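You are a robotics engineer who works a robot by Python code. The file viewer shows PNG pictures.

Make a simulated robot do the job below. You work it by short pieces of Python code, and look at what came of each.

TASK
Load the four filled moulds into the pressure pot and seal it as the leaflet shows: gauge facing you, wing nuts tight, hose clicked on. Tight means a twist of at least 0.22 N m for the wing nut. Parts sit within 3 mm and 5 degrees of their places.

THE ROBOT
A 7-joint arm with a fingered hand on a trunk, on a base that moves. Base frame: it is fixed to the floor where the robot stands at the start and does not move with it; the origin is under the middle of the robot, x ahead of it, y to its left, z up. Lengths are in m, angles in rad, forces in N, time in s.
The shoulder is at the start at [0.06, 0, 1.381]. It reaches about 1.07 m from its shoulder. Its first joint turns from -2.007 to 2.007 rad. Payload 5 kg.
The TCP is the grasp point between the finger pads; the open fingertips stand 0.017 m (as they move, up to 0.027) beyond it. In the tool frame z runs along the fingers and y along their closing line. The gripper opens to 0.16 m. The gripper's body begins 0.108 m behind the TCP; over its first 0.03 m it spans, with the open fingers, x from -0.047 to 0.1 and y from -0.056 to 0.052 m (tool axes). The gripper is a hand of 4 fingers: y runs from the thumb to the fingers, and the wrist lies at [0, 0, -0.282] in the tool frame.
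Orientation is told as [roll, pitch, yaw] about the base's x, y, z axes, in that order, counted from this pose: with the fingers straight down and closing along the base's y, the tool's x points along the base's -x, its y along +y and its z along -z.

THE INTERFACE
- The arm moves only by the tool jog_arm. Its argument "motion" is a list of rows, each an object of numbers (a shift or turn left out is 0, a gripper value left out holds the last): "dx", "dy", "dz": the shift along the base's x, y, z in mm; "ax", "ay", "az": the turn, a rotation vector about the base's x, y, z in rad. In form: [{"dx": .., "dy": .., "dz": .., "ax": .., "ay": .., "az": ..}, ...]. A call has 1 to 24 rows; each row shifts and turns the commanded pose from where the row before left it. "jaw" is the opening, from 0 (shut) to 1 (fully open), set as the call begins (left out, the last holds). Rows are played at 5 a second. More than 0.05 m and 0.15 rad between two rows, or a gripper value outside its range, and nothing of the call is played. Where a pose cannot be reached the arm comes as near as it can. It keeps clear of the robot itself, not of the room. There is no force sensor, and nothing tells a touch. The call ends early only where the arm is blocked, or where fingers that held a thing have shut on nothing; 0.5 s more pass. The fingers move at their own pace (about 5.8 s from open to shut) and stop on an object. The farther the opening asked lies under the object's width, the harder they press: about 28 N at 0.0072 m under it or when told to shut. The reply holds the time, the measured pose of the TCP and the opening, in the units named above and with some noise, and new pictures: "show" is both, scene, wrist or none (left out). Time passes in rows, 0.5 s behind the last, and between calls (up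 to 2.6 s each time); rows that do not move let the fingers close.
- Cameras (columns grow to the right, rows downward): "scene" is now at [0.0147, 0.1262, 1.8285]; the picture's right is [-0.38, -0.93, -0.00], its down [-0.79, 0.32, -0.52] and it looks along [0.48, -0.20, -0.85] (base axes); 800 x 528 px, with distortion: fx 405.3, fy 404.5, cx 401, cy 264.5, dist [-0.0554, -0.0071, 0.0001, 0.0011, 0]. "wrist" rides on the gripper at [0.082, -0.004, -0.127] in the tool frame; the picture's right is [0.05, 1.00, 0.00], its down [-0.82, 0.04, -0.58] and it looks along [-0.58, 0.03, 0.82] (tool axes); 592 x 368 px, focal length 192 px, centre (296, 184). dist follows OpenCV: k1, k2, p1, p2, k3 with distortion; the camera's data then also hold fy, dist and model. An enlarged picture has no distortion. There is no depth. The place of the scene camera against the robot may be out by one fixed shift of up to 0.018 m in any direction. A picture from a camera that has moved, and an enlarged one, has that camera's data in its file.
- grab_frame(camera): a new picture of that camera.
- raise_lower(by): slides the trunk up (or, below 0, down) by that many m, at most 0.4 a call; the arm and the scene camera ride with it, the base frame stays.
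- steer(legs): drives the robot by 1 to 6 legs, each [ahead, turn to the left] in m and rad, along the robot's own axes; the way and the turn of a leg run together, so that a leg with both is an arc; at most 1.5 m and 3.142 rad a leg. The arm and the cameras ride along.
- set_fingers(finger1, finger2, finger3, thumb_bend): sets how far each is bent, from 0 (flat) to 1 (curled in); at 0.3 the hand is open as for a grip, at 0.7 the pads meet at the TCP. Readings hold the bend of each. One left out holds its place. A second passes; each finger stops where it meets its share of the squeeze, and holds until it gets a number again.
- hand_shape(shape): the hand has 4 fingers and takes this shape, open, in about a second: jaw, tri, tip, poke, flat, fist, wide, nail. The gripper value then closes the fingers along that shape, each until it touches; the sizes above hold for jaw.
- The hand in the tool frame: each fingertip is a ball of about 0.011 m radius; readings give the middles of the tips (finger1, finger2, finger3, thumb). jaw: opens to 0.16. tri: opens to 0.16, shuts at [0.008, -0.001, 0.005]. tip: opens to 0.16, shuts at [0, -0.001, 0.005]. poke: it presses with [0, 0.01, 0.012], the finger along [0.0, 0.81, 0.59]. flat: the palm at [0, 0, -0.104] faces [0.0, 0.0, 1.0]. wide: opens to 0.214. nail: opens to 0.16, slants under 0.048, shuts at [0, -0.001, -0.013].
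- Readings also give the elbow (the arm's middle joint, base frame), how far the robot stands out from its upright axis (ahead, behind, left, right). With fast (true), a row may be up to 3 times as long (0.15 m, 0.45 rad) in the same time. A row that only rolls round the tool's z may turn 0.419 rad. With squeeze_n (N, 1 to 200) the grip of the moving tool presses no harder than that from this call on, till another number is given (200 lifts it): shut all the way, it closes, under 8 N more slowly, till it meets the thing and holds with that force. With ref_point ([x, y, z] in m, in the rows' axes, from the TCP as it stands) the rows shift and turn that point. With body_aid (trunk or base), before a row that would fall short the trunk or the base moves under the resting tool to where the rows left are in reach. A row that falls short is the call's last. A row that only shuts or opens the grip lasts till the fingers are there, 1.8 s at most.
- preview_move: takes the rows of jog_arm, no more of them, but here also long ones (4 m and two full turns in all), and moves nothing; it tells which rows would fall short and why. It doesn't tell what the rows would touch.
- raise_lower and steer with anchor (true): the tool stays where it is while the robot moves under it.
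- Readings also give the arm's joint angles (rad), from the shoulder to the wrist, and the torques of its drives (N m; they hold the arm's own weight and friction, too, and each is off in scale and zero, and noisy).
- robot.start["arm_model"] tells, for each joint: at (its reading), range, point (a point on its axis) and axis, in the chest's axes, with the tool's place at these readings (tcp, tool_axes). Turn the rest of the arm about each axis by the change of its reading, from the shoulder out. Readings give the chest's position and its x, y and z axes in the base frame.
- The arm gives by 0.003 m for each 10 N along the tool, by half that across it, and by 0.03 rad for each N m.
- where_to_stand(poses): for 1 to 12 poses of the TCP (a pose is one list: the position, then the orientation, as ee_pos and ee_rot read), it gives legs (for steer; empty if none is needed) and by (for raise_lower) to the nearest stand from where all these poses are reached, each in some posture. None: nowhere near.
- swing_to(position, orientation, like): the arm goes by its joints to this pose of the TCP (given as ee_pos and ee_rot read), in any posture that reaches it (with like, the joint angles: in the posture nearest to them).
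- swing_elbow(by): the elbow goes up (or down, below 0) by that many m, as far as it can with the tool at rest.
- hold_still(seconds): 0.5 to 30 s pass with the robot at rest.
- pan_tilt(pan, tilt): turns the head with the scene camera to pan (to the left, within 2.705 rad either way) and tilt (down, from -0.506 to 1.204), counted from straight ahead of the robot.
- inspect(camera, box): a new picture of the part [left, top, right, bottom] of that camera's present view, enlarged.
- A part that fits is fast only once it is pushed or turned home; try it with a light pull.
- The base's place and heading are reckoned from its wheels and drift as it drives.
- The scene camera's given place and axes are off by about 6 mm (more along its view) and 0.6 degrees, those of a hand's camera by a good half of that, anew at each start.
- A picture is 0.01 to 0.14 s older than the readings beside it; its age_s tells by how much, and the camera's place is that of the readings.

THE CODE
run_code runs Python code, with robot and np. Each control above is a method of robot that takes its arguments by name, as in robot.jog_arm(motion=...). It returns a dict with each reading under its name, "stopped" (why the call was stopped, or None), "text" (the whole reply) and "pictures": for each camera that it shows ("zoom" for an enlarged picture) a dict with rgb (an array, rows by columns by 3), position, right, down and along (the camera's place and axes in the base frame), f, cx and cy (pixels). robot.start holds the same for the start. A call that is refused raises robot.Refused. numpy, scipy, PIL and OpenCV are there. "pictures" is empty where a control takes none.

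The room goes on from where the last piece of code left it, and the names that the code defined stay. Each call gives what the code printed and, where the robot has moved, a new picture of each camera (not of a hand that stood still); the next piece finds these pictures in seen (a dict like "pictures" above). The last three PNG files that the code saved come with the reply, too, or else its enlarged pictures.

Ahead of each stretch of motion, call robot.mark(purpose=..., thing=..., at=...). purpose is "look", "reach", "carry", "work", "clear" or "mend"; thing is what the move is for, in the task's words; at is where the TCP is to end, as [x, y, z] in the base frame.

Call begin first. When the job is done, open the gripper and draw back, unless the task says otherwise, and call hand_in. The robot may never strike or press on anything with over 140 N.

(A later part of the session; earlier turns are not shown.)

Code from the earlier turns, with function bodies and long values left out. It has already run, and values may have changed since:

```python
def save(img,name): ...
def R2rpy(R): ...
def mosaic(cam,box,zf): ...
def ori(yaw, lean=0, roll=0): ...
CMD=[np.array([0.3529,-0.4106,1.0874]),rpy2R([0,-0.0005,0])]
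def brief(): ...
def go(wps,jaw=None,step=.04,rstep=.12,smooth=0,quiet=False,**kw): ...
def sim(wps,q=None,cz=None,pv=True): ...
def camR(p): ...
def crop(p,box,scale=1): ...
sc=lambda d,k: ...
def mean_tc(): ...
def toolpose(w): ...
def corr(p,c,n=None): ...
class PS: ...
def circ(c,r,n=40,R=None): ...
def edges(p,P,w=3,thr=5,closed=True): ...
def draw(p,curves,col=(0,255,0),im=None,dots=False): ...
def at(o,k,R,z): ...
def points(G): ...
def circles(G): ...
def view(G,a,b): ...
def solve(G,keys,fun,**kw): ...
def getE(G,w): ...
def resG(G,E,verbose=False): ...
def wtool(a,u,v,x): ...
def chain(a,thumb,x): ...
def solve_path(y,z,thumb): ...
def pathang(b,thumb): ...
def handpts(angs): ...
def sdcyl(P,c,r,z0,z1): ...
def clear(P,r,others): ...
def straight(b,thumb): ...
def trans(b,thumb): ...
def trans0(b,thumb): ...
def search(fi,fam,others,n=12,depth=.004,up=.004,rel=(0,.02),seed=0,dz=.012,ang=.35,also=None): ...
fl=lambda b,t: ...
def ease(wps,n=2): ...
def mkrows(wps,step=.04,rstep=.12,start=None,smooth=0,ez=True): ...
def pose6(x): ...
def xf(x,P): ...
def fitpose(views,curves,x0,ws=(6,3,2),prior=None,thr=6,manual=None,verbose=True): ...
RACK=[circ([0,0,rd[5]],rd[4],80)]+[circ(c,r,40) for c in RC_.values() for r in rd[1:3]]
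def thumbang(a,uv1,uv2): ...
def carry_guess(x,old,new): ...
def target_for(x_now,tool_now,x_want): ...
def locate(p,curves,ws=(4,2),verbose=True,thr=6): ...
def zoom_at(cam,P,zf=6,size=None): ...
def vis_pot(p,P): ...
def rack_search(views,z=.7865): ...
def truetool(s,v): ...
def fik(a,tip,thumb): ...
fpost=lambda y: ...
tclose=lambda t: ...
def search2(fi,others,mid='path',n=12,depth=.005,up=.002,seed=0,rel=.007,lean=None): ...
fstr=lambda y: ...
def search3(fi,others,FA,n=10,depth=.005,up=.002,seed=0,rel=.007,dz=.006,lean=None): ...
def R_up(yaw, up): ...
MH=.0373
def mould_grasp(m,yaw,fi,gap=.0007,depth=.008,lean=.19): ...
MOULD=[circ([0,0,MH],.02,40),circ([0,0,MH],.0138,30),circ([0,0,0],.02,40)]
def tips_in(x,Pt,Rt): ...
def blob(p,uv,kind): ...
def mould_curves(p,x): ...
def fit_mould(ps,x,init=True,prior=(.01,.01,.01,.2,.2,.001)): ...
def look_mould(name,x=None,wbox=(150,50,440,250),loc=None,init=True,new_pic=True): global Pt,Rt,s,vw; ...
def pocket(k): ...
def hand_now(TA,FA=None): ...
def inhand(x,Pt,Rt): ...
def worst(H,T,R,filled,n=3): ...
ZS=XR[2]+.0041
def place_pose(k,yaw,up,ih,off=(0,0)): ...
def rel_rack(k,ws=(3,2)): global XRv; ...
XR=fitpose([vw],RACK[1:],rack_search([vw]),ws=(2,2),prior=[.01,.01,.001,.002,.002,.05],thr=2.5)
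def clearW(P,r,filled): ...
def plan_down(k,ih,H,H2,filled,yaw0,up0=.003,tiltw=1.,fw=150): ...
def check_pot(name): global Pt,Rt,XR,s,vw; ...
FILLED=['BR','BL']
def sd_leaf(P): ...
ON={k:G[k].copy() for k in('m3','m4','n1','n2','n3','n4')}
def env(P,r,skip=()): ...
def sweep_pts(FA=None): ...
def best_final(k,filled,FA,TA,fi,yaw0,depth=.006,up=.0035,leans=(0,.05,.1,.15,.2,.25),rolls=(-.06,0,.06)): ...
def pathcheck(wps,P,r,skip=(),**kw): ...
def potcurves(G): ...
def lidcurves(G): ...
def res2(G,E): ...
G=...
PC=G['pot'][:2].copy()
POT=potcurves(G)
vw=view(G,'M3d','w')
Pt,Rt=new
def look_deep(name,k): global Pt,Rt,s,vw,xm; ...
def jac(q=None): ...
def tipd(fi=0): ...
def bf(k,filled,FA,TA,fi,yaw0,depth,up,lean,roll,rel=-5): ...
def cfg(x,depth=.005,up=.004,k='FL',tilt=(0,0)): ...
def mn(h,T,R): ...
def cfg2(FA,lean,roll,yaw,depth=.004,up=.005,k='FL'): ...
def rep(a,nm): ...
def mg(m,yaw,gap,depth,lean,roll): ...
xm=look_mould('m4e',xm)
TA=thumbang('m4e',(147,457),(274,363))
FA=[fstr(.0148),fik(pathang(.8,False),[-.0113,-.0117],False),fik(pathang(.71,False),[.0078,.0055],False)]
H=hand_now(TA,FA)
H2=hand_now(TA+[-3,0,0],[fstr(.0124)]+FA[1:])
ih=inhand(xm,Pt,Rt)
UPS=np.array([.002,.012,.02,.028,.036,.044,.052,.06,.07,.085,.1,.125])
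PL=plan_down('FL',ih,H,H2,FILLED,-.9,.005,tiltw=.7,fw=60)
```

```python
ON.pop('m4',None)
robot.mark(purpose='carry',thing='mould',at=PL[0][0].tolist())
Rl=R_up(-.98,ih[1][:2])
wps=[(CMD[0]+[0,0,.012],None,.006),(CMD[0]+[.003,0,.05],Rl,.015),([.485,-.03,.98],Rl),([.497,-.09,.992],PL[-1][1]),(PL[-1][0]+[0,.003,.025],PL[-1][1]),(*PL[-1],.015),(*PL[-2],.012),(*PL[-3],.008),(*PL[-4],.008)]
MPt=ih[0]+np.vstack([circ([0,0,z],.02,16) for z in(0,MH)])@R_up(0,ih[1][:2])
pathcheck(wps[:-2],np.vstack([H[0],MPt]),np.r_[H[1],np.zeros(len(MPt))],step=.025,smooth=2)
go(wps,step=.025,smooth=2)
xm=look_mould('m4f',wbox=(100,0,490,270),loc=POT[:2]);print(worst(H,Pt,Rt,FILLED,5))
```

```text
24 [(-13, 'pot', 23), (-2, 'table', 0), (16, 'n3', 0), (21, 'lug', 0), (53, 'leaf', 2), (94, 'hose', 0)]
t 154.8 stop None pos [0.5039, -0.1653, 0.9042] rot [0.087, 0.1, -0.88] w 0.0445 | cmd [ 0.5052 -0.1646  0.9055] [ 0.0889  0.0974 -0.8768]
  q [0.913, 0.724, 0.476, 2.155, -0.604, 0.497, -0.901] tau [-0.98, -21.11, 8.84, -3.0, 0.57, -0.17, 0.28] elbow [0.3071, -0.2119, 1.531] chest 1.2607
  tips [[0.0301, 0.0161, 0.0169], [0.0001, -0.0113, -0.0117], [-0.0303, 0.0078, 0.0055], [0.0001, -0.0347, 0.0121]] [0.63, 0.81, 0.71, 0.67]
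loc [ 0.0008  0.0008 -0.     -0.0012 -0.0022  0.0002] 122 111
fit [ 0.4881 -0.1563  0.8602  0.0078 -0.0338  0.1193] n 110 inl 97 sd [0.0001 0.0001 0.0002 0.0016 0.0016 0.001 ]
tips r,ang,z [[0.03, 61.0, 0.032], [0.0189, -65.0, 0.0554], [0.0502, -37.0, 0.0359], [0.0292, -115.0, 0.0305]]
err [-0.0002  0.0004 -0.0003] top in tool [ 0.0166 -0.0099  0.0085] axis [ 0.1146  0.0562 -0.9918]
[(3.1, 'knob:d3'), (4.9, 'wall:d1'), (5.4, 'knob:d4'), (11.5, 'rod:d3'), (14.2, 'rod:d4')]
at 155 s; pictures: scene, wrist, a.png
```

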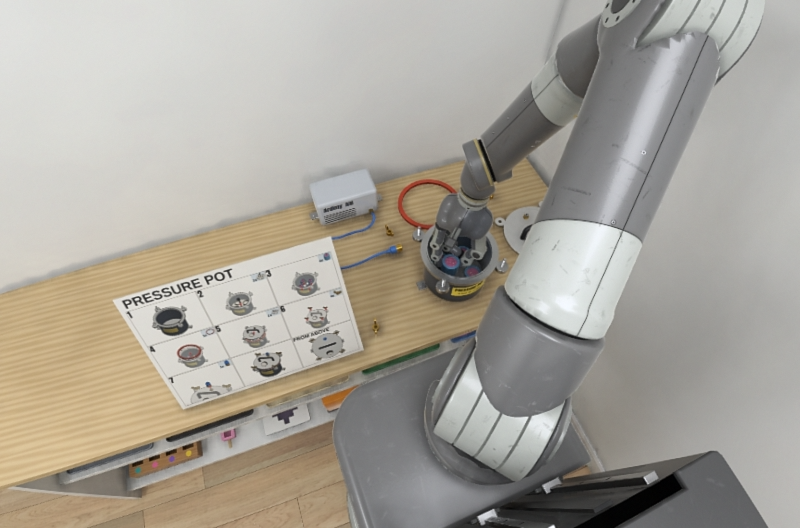

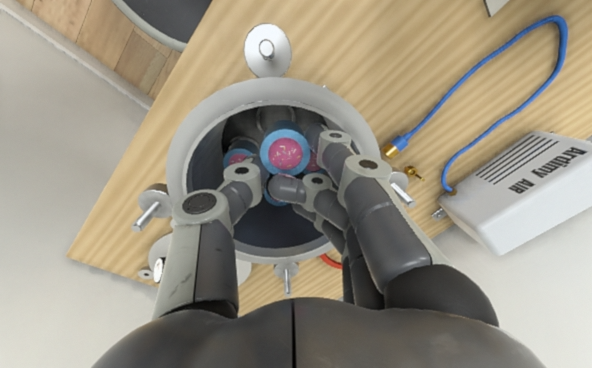

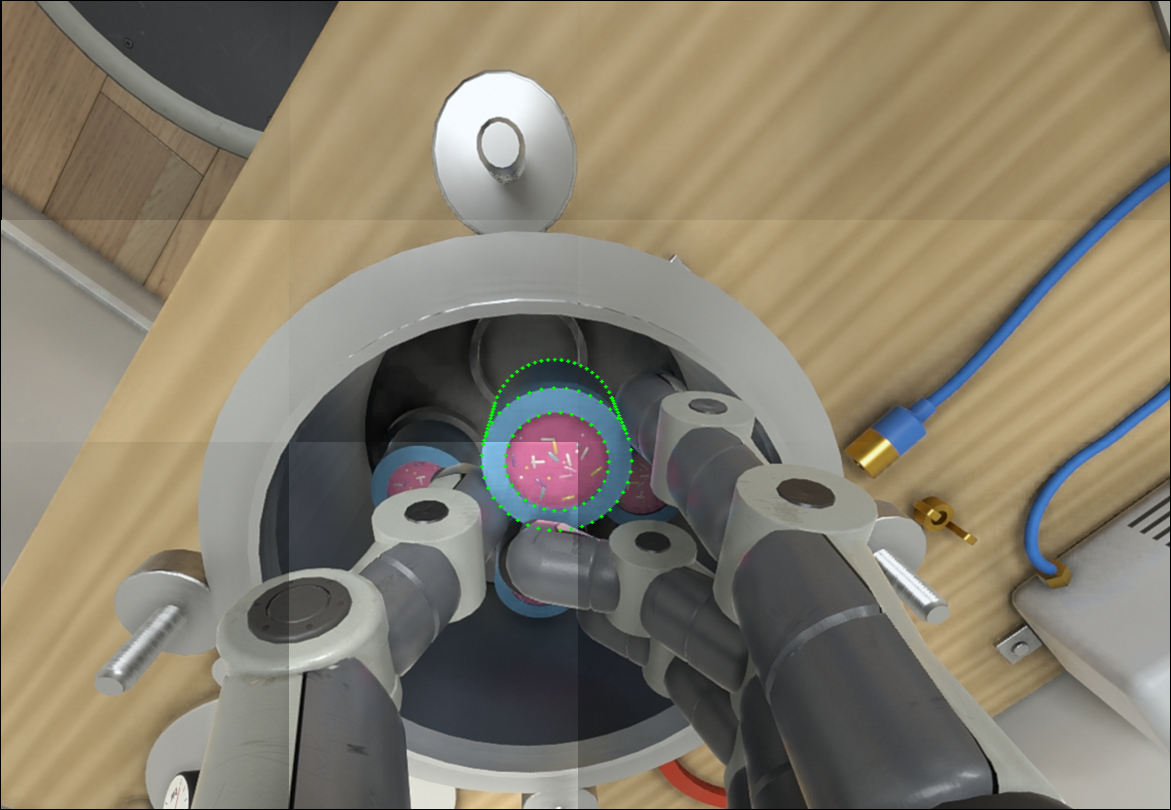

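```python
TA=thumbang('m4f',(299,603),(426,511))
FA[0]=fstr(.0161);H=hand_now(TA,FA);H2=hand_now(TA+[-3,0,0],[fstr(.0124)]+FA[1:]);ih=inhand(xm,Pt,Rt);print(ih)
Hw=(H[0],H[1].copy(),H[2]);Hw[1][:18]-=.0015
UPS=np.array([.002,.012,.02,.028,.036,.044,.052,.06,.07,.085,.1,.125])
PL=plan_down('FL',ih,Hw,H2,FILLED,-.9,.005,tiltw=.7,fw=60)
for p in PL: print(p[0],R2rpy(p[1]))
print(Pt,R2rpy(Rt))
```

```text
m4f [-0.0566 -0.0469] [-0.0416 -0.0079] [-0.0347, 0.0121] [0.0562 0.0418 0.0212] -19.0 [40.  -1.9]
(array([ 0.0123, -0.012 ,  0.0455]), array([ 0.1146,  0.0562, -0.9918]))
0.005 [-0.9245  0.      0.     -0.0073 -0.0015] [(-1.0, 'BL:d3'), (-1.0, 'rod:d3'), (2.7, 'FR:d4'), (3.4, 'wall:d1')]
0.012 [-0.9245  0.      0.     -0.0073 -0.0015] [(-1.0, 'rod:d3'), (3.4, 'wall:d1'), (3.8, 'wall:d4'), (4.0, 'BL:d3')]
0.02 [-0.9028  2.0304  0.3727  0.0039 -0.0007] [(1.8, 'rod:d3'), (2.1, 'knob:d2'), (3.6, 'wall:d1'), (6.5, 'wall:d4')]
0.028 [-0.8969  2.7074  0.7647 -0.0026 -0.027 ] [(1.1, 'knob:d2'), (2.0, 'rod:d3'), (2.8, 'wall:d1'), (5.7, 'wall:d4')]
0.036 [-0.8777  4.3413  1.077  -0.0057 -0.0264] [(0.5, 'knob:d2'), (1.9, 'knob:d3'), (2.5, 'wall:d1'), (4.5, 'rod:d3')]
0.044 [-0.8474  6.9178  1.0447 -0.0164 -0.0255] [(-0.6, 'knob:d2'), (-0.1, 'knob:d3'), (1.8, 'wall:d1'), (8.3, 'rod:d2')]
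0.052 [-0.8356  8.7193 -0.068  -0.0066 -0.0173] [(1.1, 'knob:d2'), (1.3, 'knob:d3'), (3.6, 'wall:d1'), (4.6, 'knob:d4')]
0.06 [-0.8347  9.1956 -0.5454  0.0104 -0.0064] [(1.7, 'knob:d3'), (3.5, 'knob:d4'), (5.0, 'wall:d1'), (7.1, 'knob:d2')]
0.07 [-0.8425  8.695  -0.6379  0.0157 -0.0125] [(3.1, 'knob:d3'), (4.5, 'knob:d4'), (5.3, 'wall:d1'), (11.7, 'rod:d3')]
0.085 [-0.8507  7.7869 -0.1778  0.0231 -0.0098] [(5.5, 'wall:d1'), (12.2, 'knob:d4'), (14.0, 'knob:d3'), (20.1, 'rod:d4')]
0.1 [-0.8507  7.2611  0.615   0.0168 -0.008 ] [(13.3, 'wall:d1'), (24.7, 'knob:d4'), (28.2, 'knob:d3'), (31.2, 'rod:d4')]
0.125 [-0.8507  7.2709  0.6016  0.0144 -0.0068] [(35.8, 'wall:d1'), (47.9, 'knob:d4'), (50.0, 'wall:d4'), (51.4, 'stud:d1')]
released [(-1.0, 'BL:d3'), (-1.0, 'rod:d3'), (0.9, 'FR:d4'), (1.3, 'wall:d4'), (3.2, 'wall:d1')]
[ 0.4957 -0.1638  0.8402] [ 0.0534  0.1082 -0.9216]
[ 0.4957 -0.1638  0.8472] [ 0.0534  0.1082 -0.9216]
[ 0.4979 -0.1635  0.8551] [ 0.0597  0.1175 -0.8992]
[ 0.4974 -0.1627  0.8636] [ 0.0761  0.096  -0.8916]
[ 0.4992 -0.1619  0.8716] [ 0.0733  0.0936 -0.8727]
[ 0.5021 -0.1609  0.8796] [ 0.0648  0.0857 -0.8433]
[ 0.5043 -0.1622  0.8874] [ 0.0651  0.0983 -0.8314]
[ 0.5053 -0.1634  0.8951] [ 0.0685  0.1182 -0.8301]
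[ 0.5045 -0.1639  0.9052] [ 0.0765  0.1182 -0.8369]
[ 0.5036 -0.1639  0.9201] [ 0.0795  0.1257 -0.8447]
[ 0.5032 -0.1629  0.9351] [ 0.0739  0.1221 -0.8454]
[ 0.5032 -0.1628  0.9601] [ 0.0714  0.1212 -0.8457]
[ 0.505  -0.1642  0.9051] [ 0.0878  0.0994 -0.8782]
at 155 s; pictures: none, as the robot has not moved
```

```python
b=np.array([0,.0008,0])
go([(p[0]+b,p[1]) for p in (PL[7],PL[6])],step=.005)
off=look_deep('m4g','FL');print(Pt-PL[6][0])
```

```text
t 156.1 stop None pos [0.5038, -0.1626, 0.8881] rot [0.066, 0.102, -0.835] w 0.0445 | cmd [ 0.5043 -0.1614  0.8874] [ 0.0651  0.0983 -0.8314]
  q [0.86, 0.759, 0.438, 2.136, -0.641, 0.49, -0.894] tau [-0.13, -22.53, 9.43, -2.32, 0.56, -0.08, 0.19] elbow [0.3232, -0.2106, 1.5168] chest 1.2607
  tips [[0.0301, 0.0161, 0.0169], [0.0001, -0.0113, -0.0117], [-0.0303, 0.0078, 0.0055], [0.0001, -0.0347, 0.0121]] [0.63, 0.81, 0.71, 0.67]
loc [-0.0003  0.0005  0.      0.0002 -0.0013 -0.0022] 301 258
err [0.0001 0.     0.0016] [ 0.0022  0.0025 -0.004 ] mould off [0.0088 0.0009 0.0537] [-0.0045 -0.0148]
[(1.3, 'wall:d1'), (1.6, 'knob:d3'), (2.8, 'knob:d2'), (4.7, 'knob:d4')]
[0.0001 0.0008 0.0016]
at 156 s; pictures: scene, wrist, a.png
```

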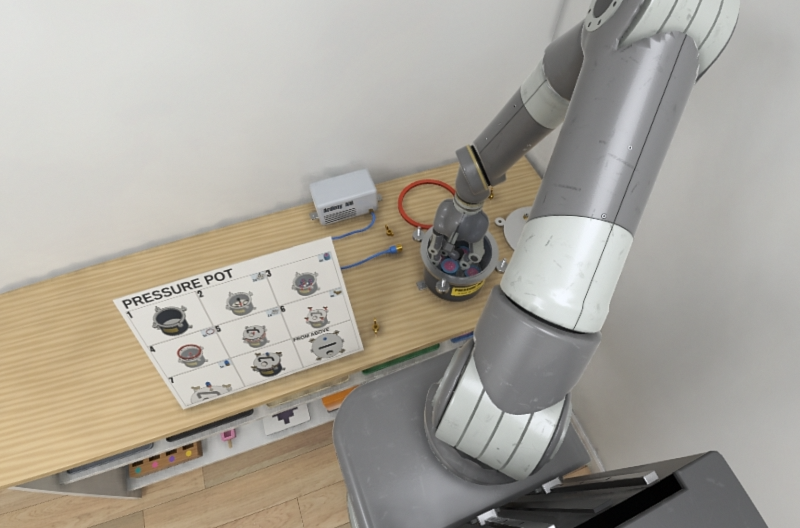

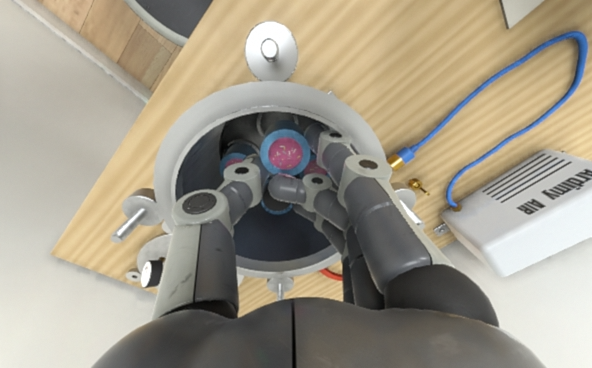

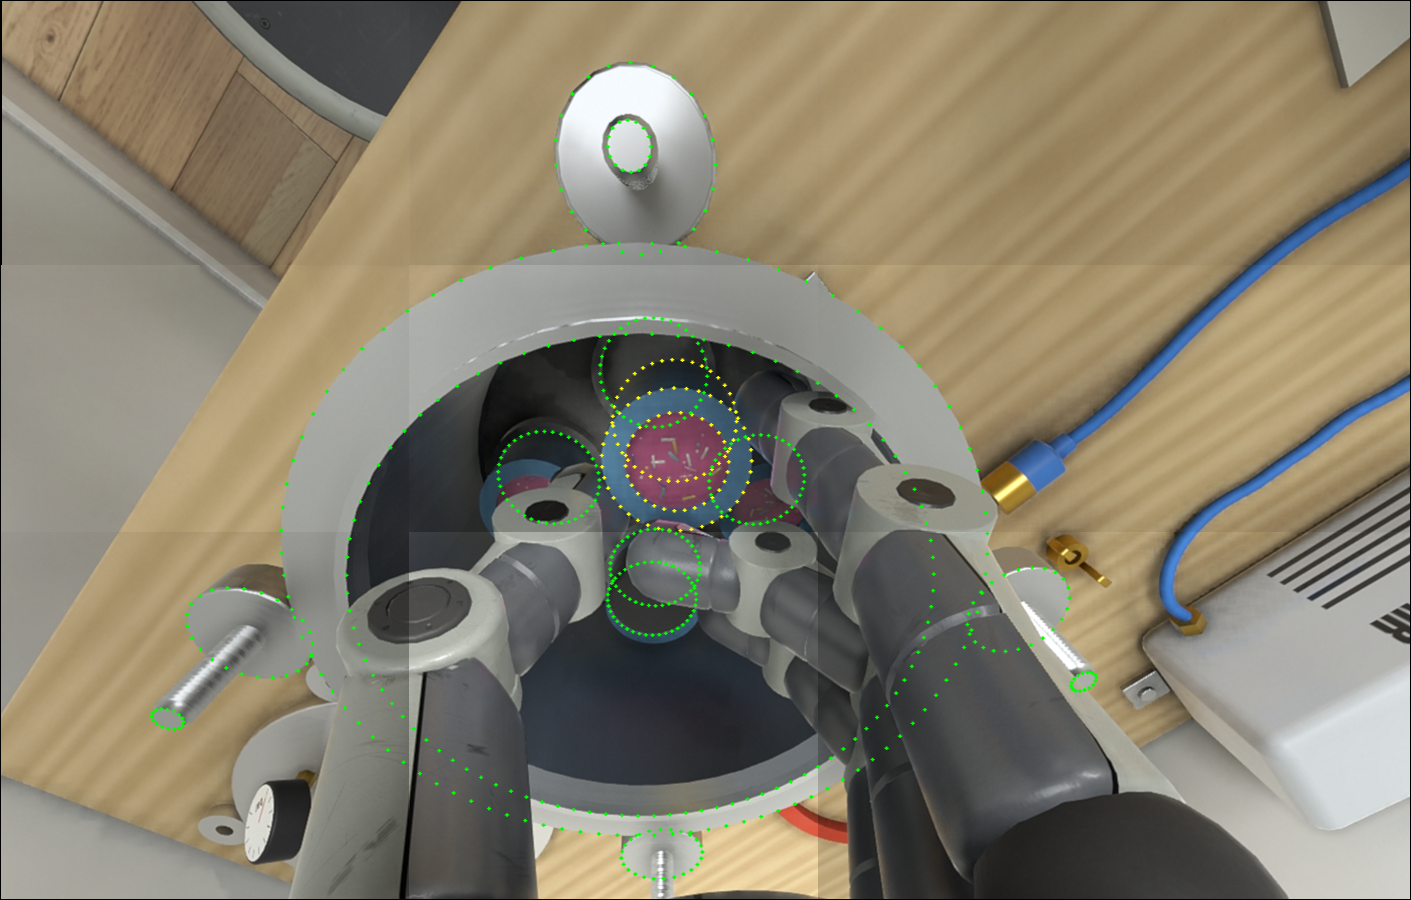

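```python
b=np.array([0,.0008,-.001])
go([(p[0]+b,p[1]) for p in (PL[5],PL[4],PL[3],PL[2])],step=.0048)
off=look_deep('m4h','FL');print(Pt-PL[2][0])
```

```text
t 158.0 stop None pos [0.4984, -0.1628, 0.8554] rot [0.062, 0.121, -0.898] w 0.0444 | cmd [ 0.4979 -0.1627  0.8541] [ 0.0597  0.1175 -0.8992]
  q [0.829, 0.833, 0.382, 2.117, -0.634, 0.428, -0.826] tau [-0.56, -22.67, 8.27, -1.65, 0.59, 0.03, 0.26] elbow [0.3411, -0.2206, 1.4936] chest 1.2607
  tips [[0.0296, 0.0158, 0.018], [0.0002, -0.0095, -0.0112], [-0.0303, 0.0078, 0.0055], [0.0001, -0.0347, 0.0121]] [0.62, 0.81, 0.71, 0.67]
loc [ 0.001   0.0005  0.0001  0.0006 -0.003  -0.0009] 186 144
err [0.001  0.0005 0.0021] [ 0.0022 -0.0008  0.0009] mould off [0.0031 0.0017 0.0211] [ 0.0062 -0.0016]
[(1.0, 'wall:d1'), (2.1, 'knob:d2'), (3.3, 'rod:d3'), (7.8, 'wall:d4')]
[0.001  0.0013 0.0011]
at 158 s; pictures: scene, wrist, a.png
```

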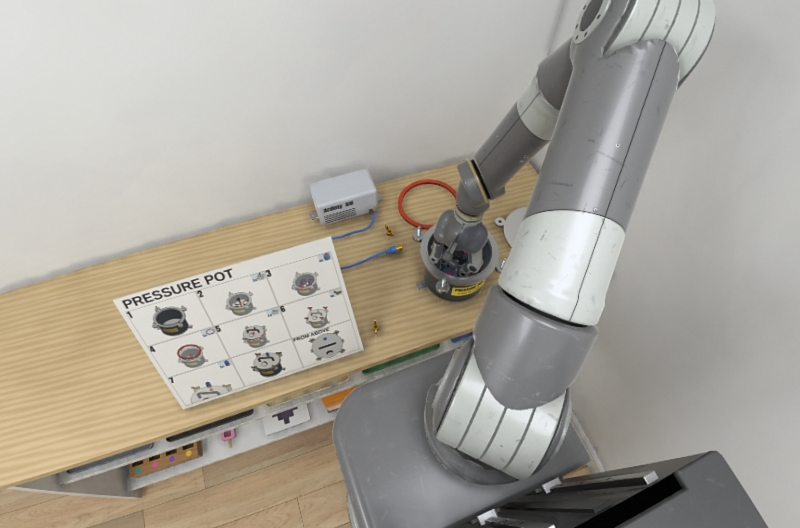

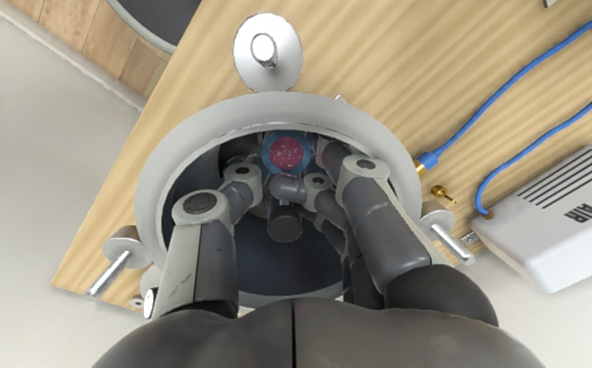

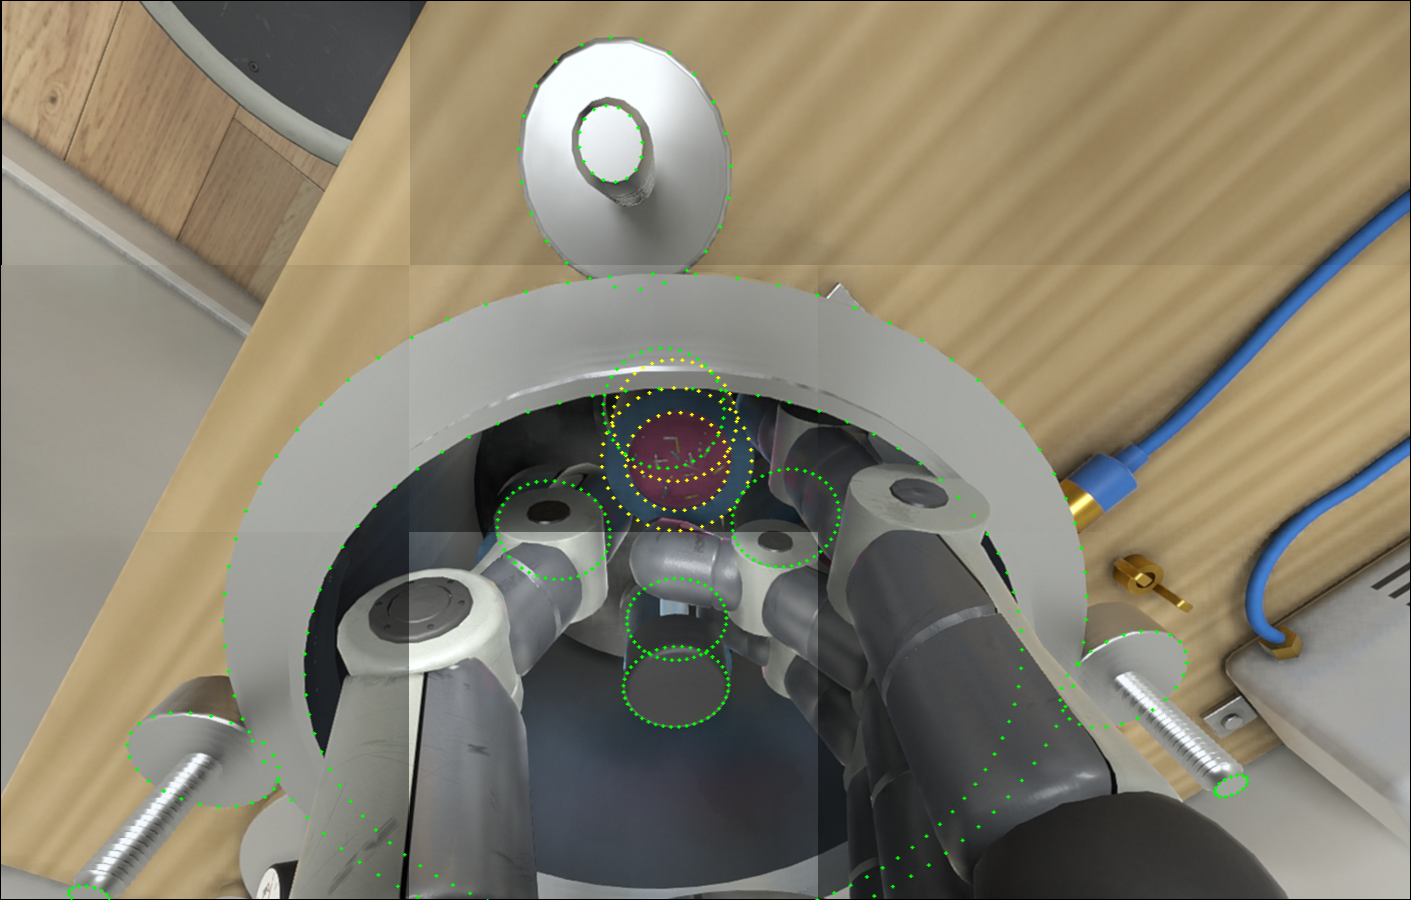

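```python
z=mosaic('wrist',(240,120,338,181),6);vz=corr(corr(z,G['cw']),np.zeros(7),vw['n'])
x2=fitpose([vz],mould_curves(vz,xm)[:2],xm,ws=(8,4,3),prior=[.003,.003,.001,.01,.01,.001],thr=1.5);print(x2-xm,xf(x2,[0,0,MH])-xf(xm,[0,0,MH]))
im=dict(vz);im['rgb']=np.clip((vz['rgb']/255.)**.6*255,0,255).astype(np.uint8);im=crop(im,(0,0,590,366),2)
save(draw(im,[xf(x2,c) for c in MOULD],dots=True,im=draw(im,[xf(XR,c) for c in RACK[1:]],(255,255,0),dots=True)),'a.png')
```

```text
fit [ 0.4812 -0.1551  0.8115 -0.0407 -0.0024  0.1022] n 70 inl 44 sd [0.0003 0.0004 0.0002 0.0093 0.0075 0.001 ]
[ 0.0004 -0.001  -0.0002 -0.0469 -0.0008 -0.    ] [ 0.0004  0.0007 -0.0003]
at 158 s; pictures: a.png
```

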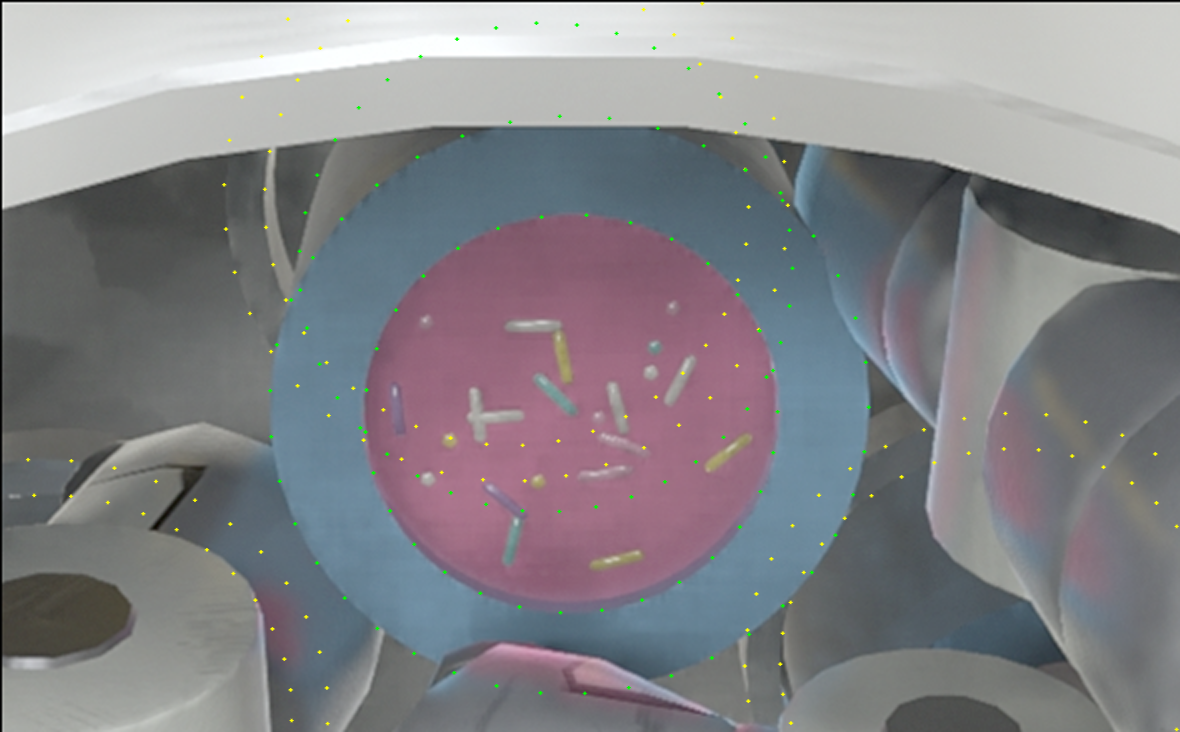

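```python
def bright(p,g=.6): d=dict(p);d['rgb']=np.clip((p['rgb']/255.)**g*255,0,255).astype(np.uint8);return d
cs=[circ([0,0,MH],np.hypot(*MOULD[0][0,:2]),120),circ([0,0,MOULD[1][0,2]],np.hypot(*MOULD[1][0,:2]),90)];print([c[0] for c in MOULD])
x3=fitpose([vz],cs,x2,ws=(4,3,2),prior=[.01,.01,.003,.3,.3,.001],thr=1.5);print(x3-xm,xf(x3,[0,0,MH])-xf(xm,[0,0,MH]),inhand(x3,Pt,Rt))
a=draw(im,[xf(x3,c) for c in MOULD],dots=True)
v0=view(G,'m4g','w');b_=crop(bright(v0),(540,360,835,543),4)['rgb']
save(a,'a.png');save(b_,'b.png')
zs=zoom_at('scene',xm[:3]+[0,0,.03]);zs=crop(bright(zs),(250,130,550,400),3);save(draw(zs,[xf(xm,c) for c in MOULD],dots=True),'c.png')
```

```text
[array([0.02  , 0.    , 0.0373]), array([0.0138, 0.    , 0.0373]), array([0.02, 0.  , 0.  ])]
fit [ 0.4813 -0.1548  0.8114 -0.0316 -0.0058  0.1022] n 197 inl 105 sd [0.0002 0.0002 0.0001 0.0051 0.0052 0.001 ]
[ 0.0006 -0.0007 -0.0004 -0.0378 -0.0043 -0.    ] [ 0.0004  0.0007 -0.0004] (array([ 0.0113, -0.012 ,  0.0458]), array([ 0.1466,  0.0761, -0.9863]))
at 158 s; pictures: a.png, b.png, c.png
```

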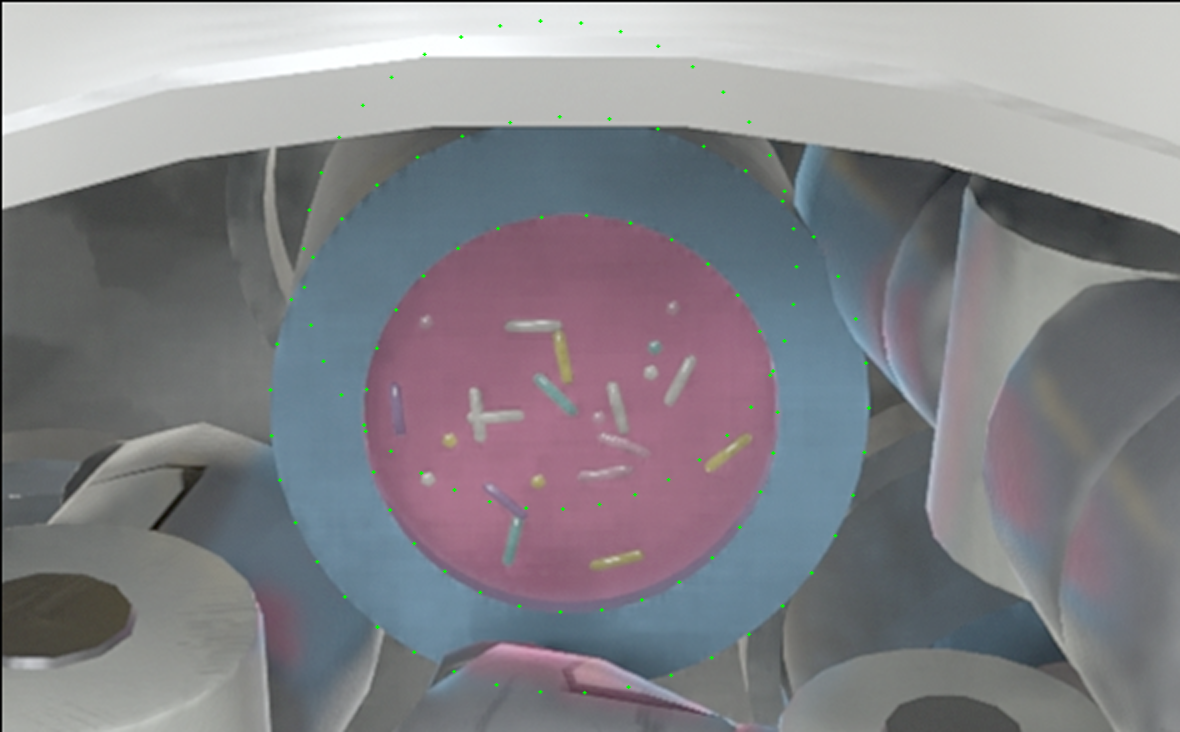

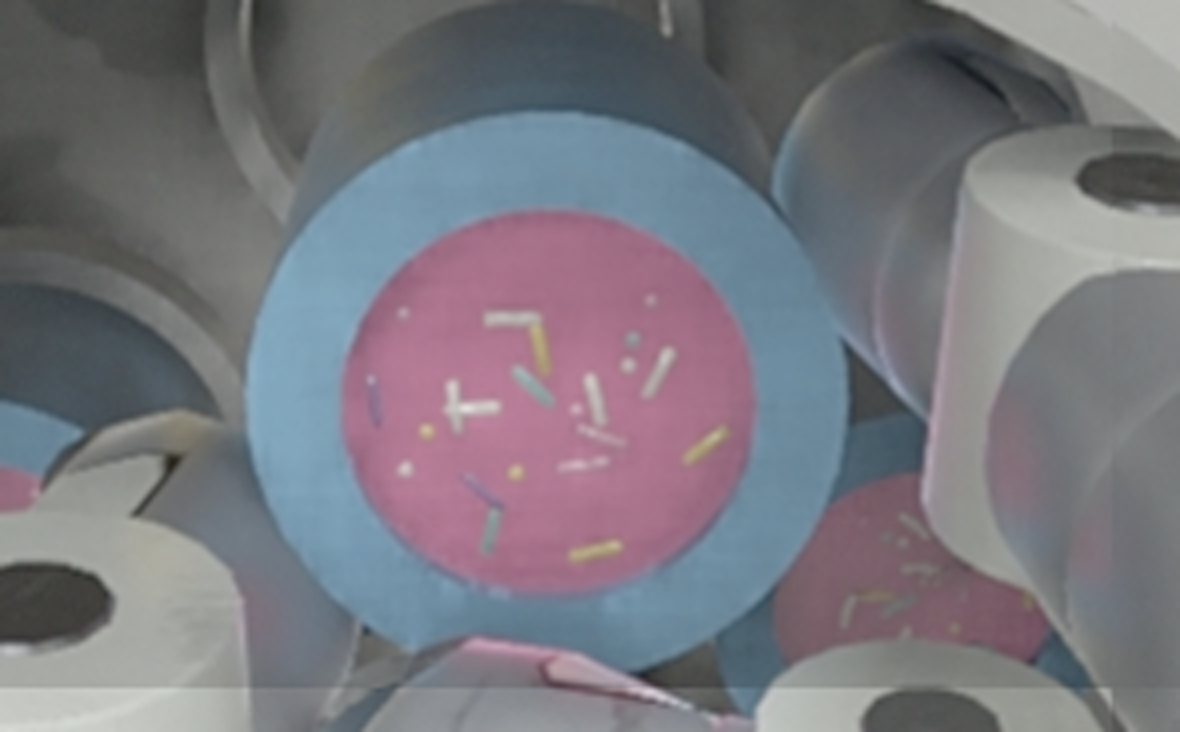

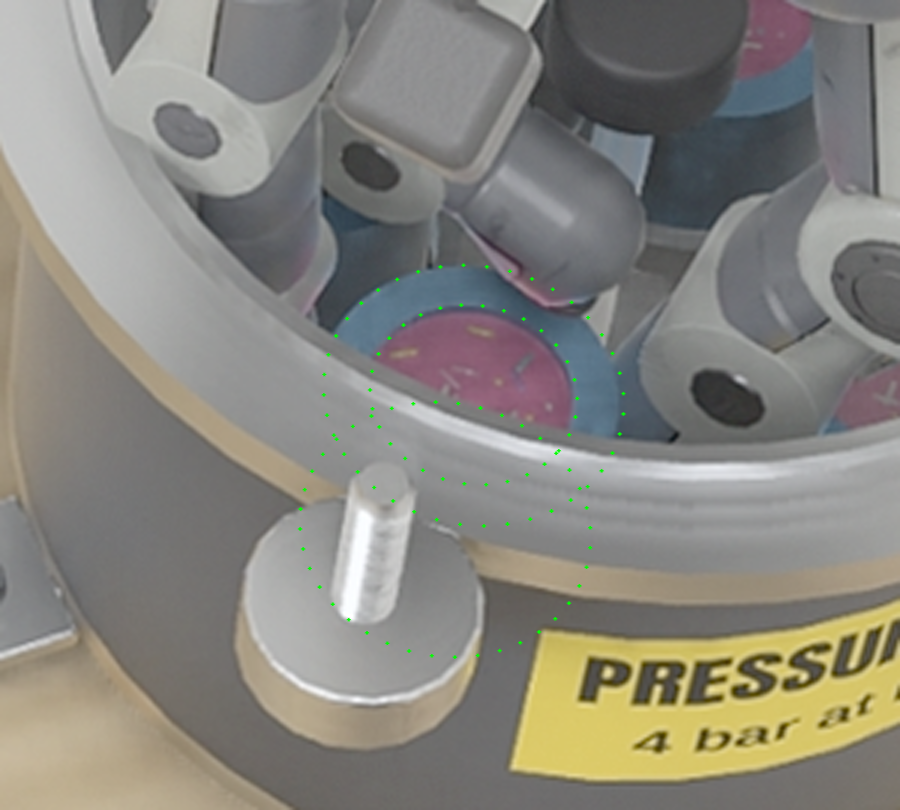

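```python
xm=xm+.7*(x3-xm);ih=inhand(xm,Pt,Rt);err=Pt-CMD[0]
R=PL[1][1];T=np.r_[pocket('FL'),ZS+.0105]-(Rt@CMD[1].T@R)@ih[0]-err*[.7,.7,.9];print(T-CMD[0])
go([(T,R)],step=.003)
off=look_deep('m4i','FL')
def refit():
    global vz
    z=mosaic('wrist',(240,120,338,181),6);vz=corr(corr(z,G['cw']),np.zeros(7),vw['n'])
    x3=fitpose([vz],cs,xm,ws=(8,4,3,2),prior=[.003,.003,.003,.02,.02,.001],thr=1.5);print('top shift',xf(x3,[0,0,MH])-xf(xm,[0,0,MH]),'bottom off',x3[:3]-[*pocket('FL'),ZS],x3[3:5])
    im=crop(bright(vz),(0,0,590,366),2);save(draw(im,[xf(x3,c) for c in MOULD],dots=True,im=draw(im,[xf(XR,c) for c in RACK[1:]],(255,255,0),dots=True)),'b.png');return x3
x3=refit()
```

```text
[-0.0034 -0.001  -0.0101]
t 159.2 stop None pos [0.4941, -0.1633, 0.8448] rot [0.057, 0.107, -0.923] w 0.0444 | cmd [ 0.4945 -0.1636  0.844 ] [ 0.0534  0.1082 -0.9216]
  q [0.801, 0.845, 0.347, 2.126, -0.63, 0.377, -0.775] tau [0.1, -22.4, 7.54, -1.27, 0.48, -0.13, 0.29] elbow [0.3498, -0.2149, 1.4894] chest 1.2607
  tips [[0.0296, 0.0158, 0.018], [0.0002, -0.0095, -0.0112], [-0.0303, 0.0078, 0.0055], [0.0001, -0.0347, 0.0121]] [0.62, 0.81, 0.71, 0.67]
loc [ 0.0006  0.0002  0.0011  0.0013 -0.0017 -0.0018] 175 130
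err [0.0007 0.0014 0.0023] [ 0.0037 -0.0045 -0.0045] mould off [0.0002 0.0013 0.0108] [-0.0302 -0.0082]
[(-0.7, 'rod:d3'), (0.3, 'wall:d1'), (2.9, 'BL:d3'), (3.4, 'wall:d4')]
fit [ 0.4776 -0.1538  0.8013 -0.0119  0.0069  0.075 ] n 148 inl 106 sd [0.0002 0.0002 0.0001 0.0049 0.0049 0.001 ]
top shift [ 0.0003  0.     -0.0002] bottom off [-0.0001  0.0019  0.0107] [-0.0119  0.0069]
at 159 s; pictures: scene, wrist, a.png, b.png
```

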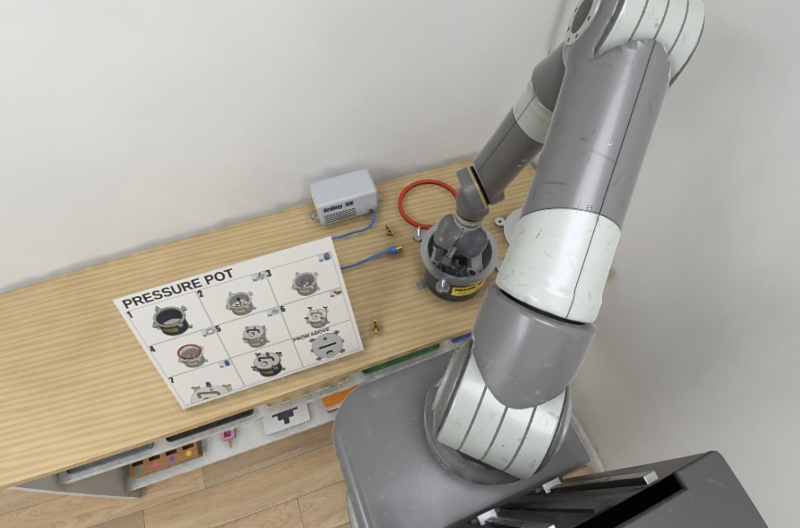

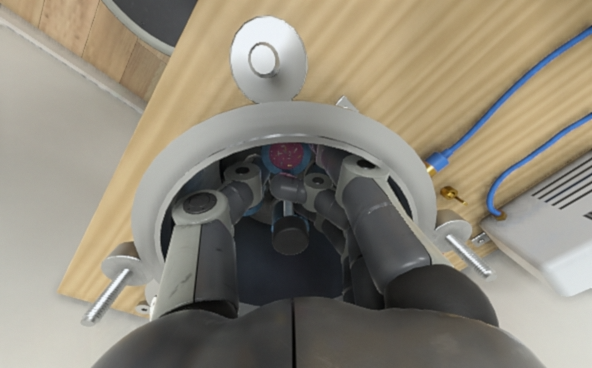

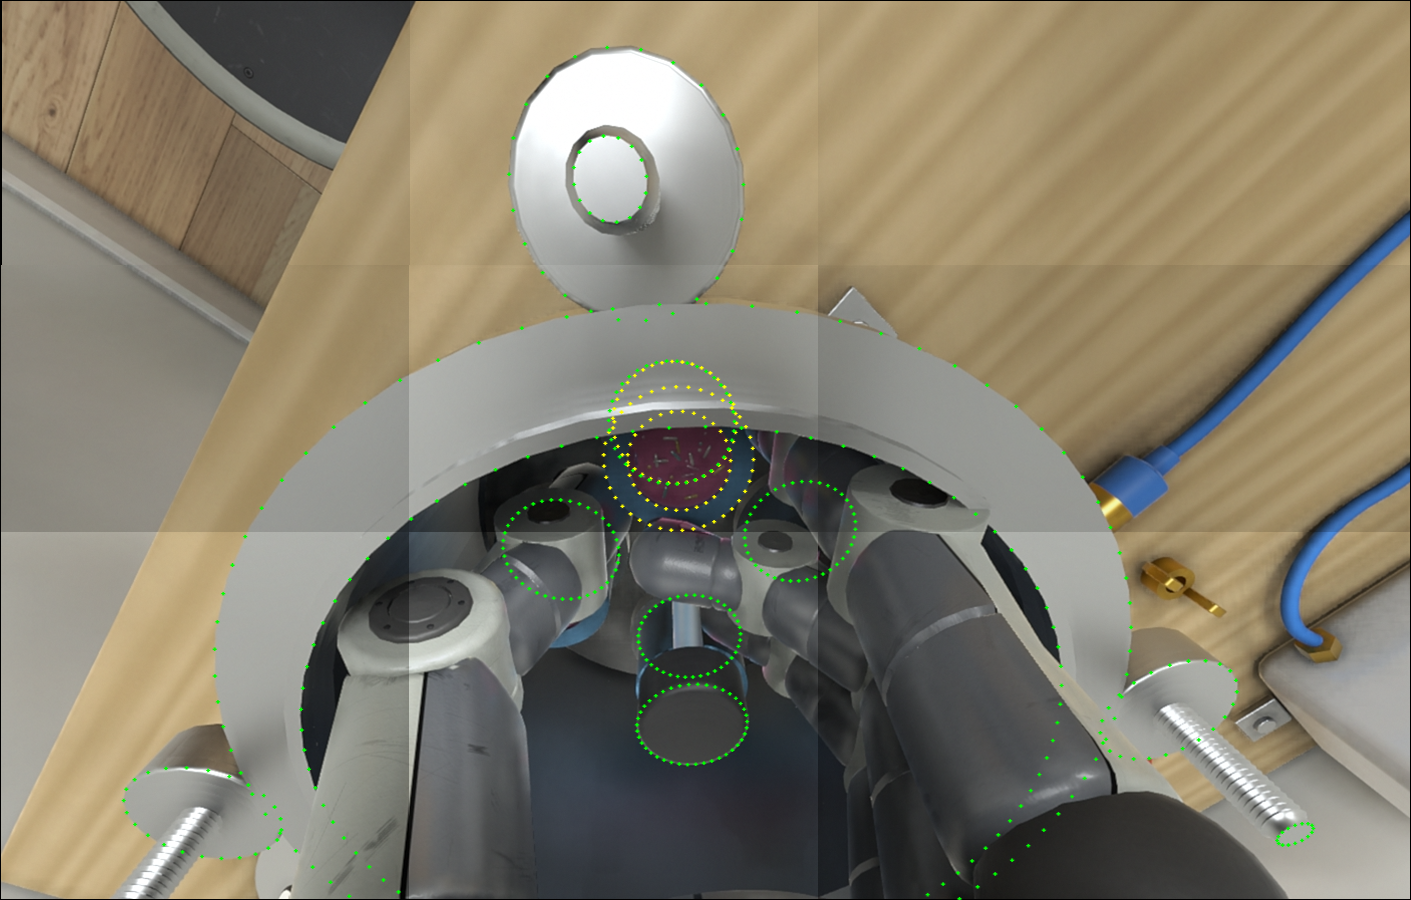

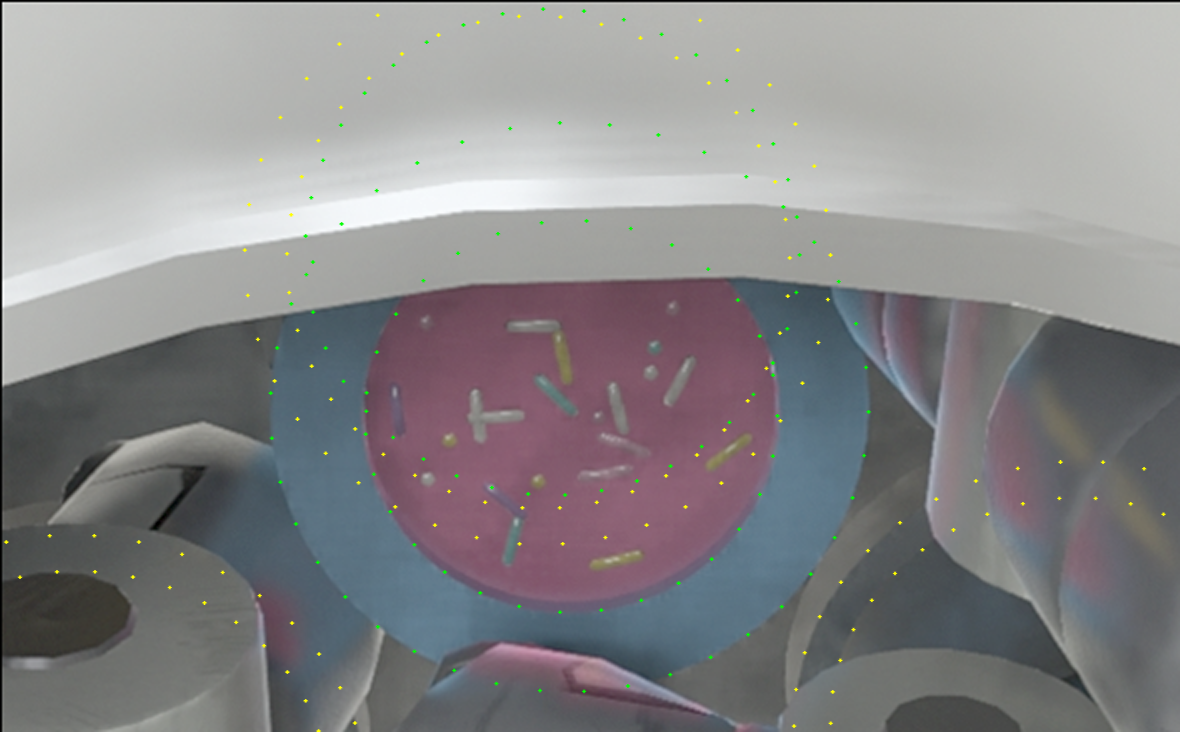

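```python
z=mosaic('wrist',(215,140,375,265),6);vz2=corr(corr(z,G['cw']),np.zeros(7),vw['n'])
kn=[circ([0,0,.102],.0127,48)]
xk=fitpose([vz2],kn,XR,ws=(8,4,2),prior=[.01,.01,.0002,.0001,.0001,.0001],thr=1.5);print(xk-XR)
im=crop(bright(vz2),(0,0,960,750),1.4)
save(draw(im,[xf(XR,c) for c in RACK+kn]+[xf([*pocket(k),ZS,0,0,0],MOULD[0]) for k in FILLED],(255,255,0),dots=True),'a.png')
zs=zoom_at('scene',[*PC,.87]);zs=locate(zs,POT[:2]);xk2=fitpose([zs],kn,XR,ws=(4,2),prior=[.01,.01,.0002,.0001,.0001,.0001],thr=1.5);print(xk2-XR)
zc=crop(bright(zs),(200,80,620,420),3);save(draw(zc,[xf(xm,c) for c in MOULD[:2]]+[xf(XR,kn[0])]+[xf([*pocket(k),ZS,0,0,0],MOULD[0]) for k in FILLED],dots=True),'c.png')
```

```text
fit [ 0.5074 -0.1881  0.7868 -0.0003 -0.0025 -0.048 ] n 43 inl 33 sd [0.0001 0.0001 0.0001 0.0001 0.0001 0.0001]
[ 0.0002  0.     -0.0001 -0.      0.      0.    ]
loc [-0.0003  0.0003  0.0009  0.      0.0001  0.    ] 141 135
fit [ 0.5075 -0.1886  0.7869 -0.0003 -0.0025 -0.048 ] n 30 inl 14 sd [0.0002 0.0002 0.0002 0.0001 0.0001 0.0001]
[ 0.0004 -0.0004 -0.     -0.      0.     -0.    ]
at 159 s; pictures: a.png, c.png
```

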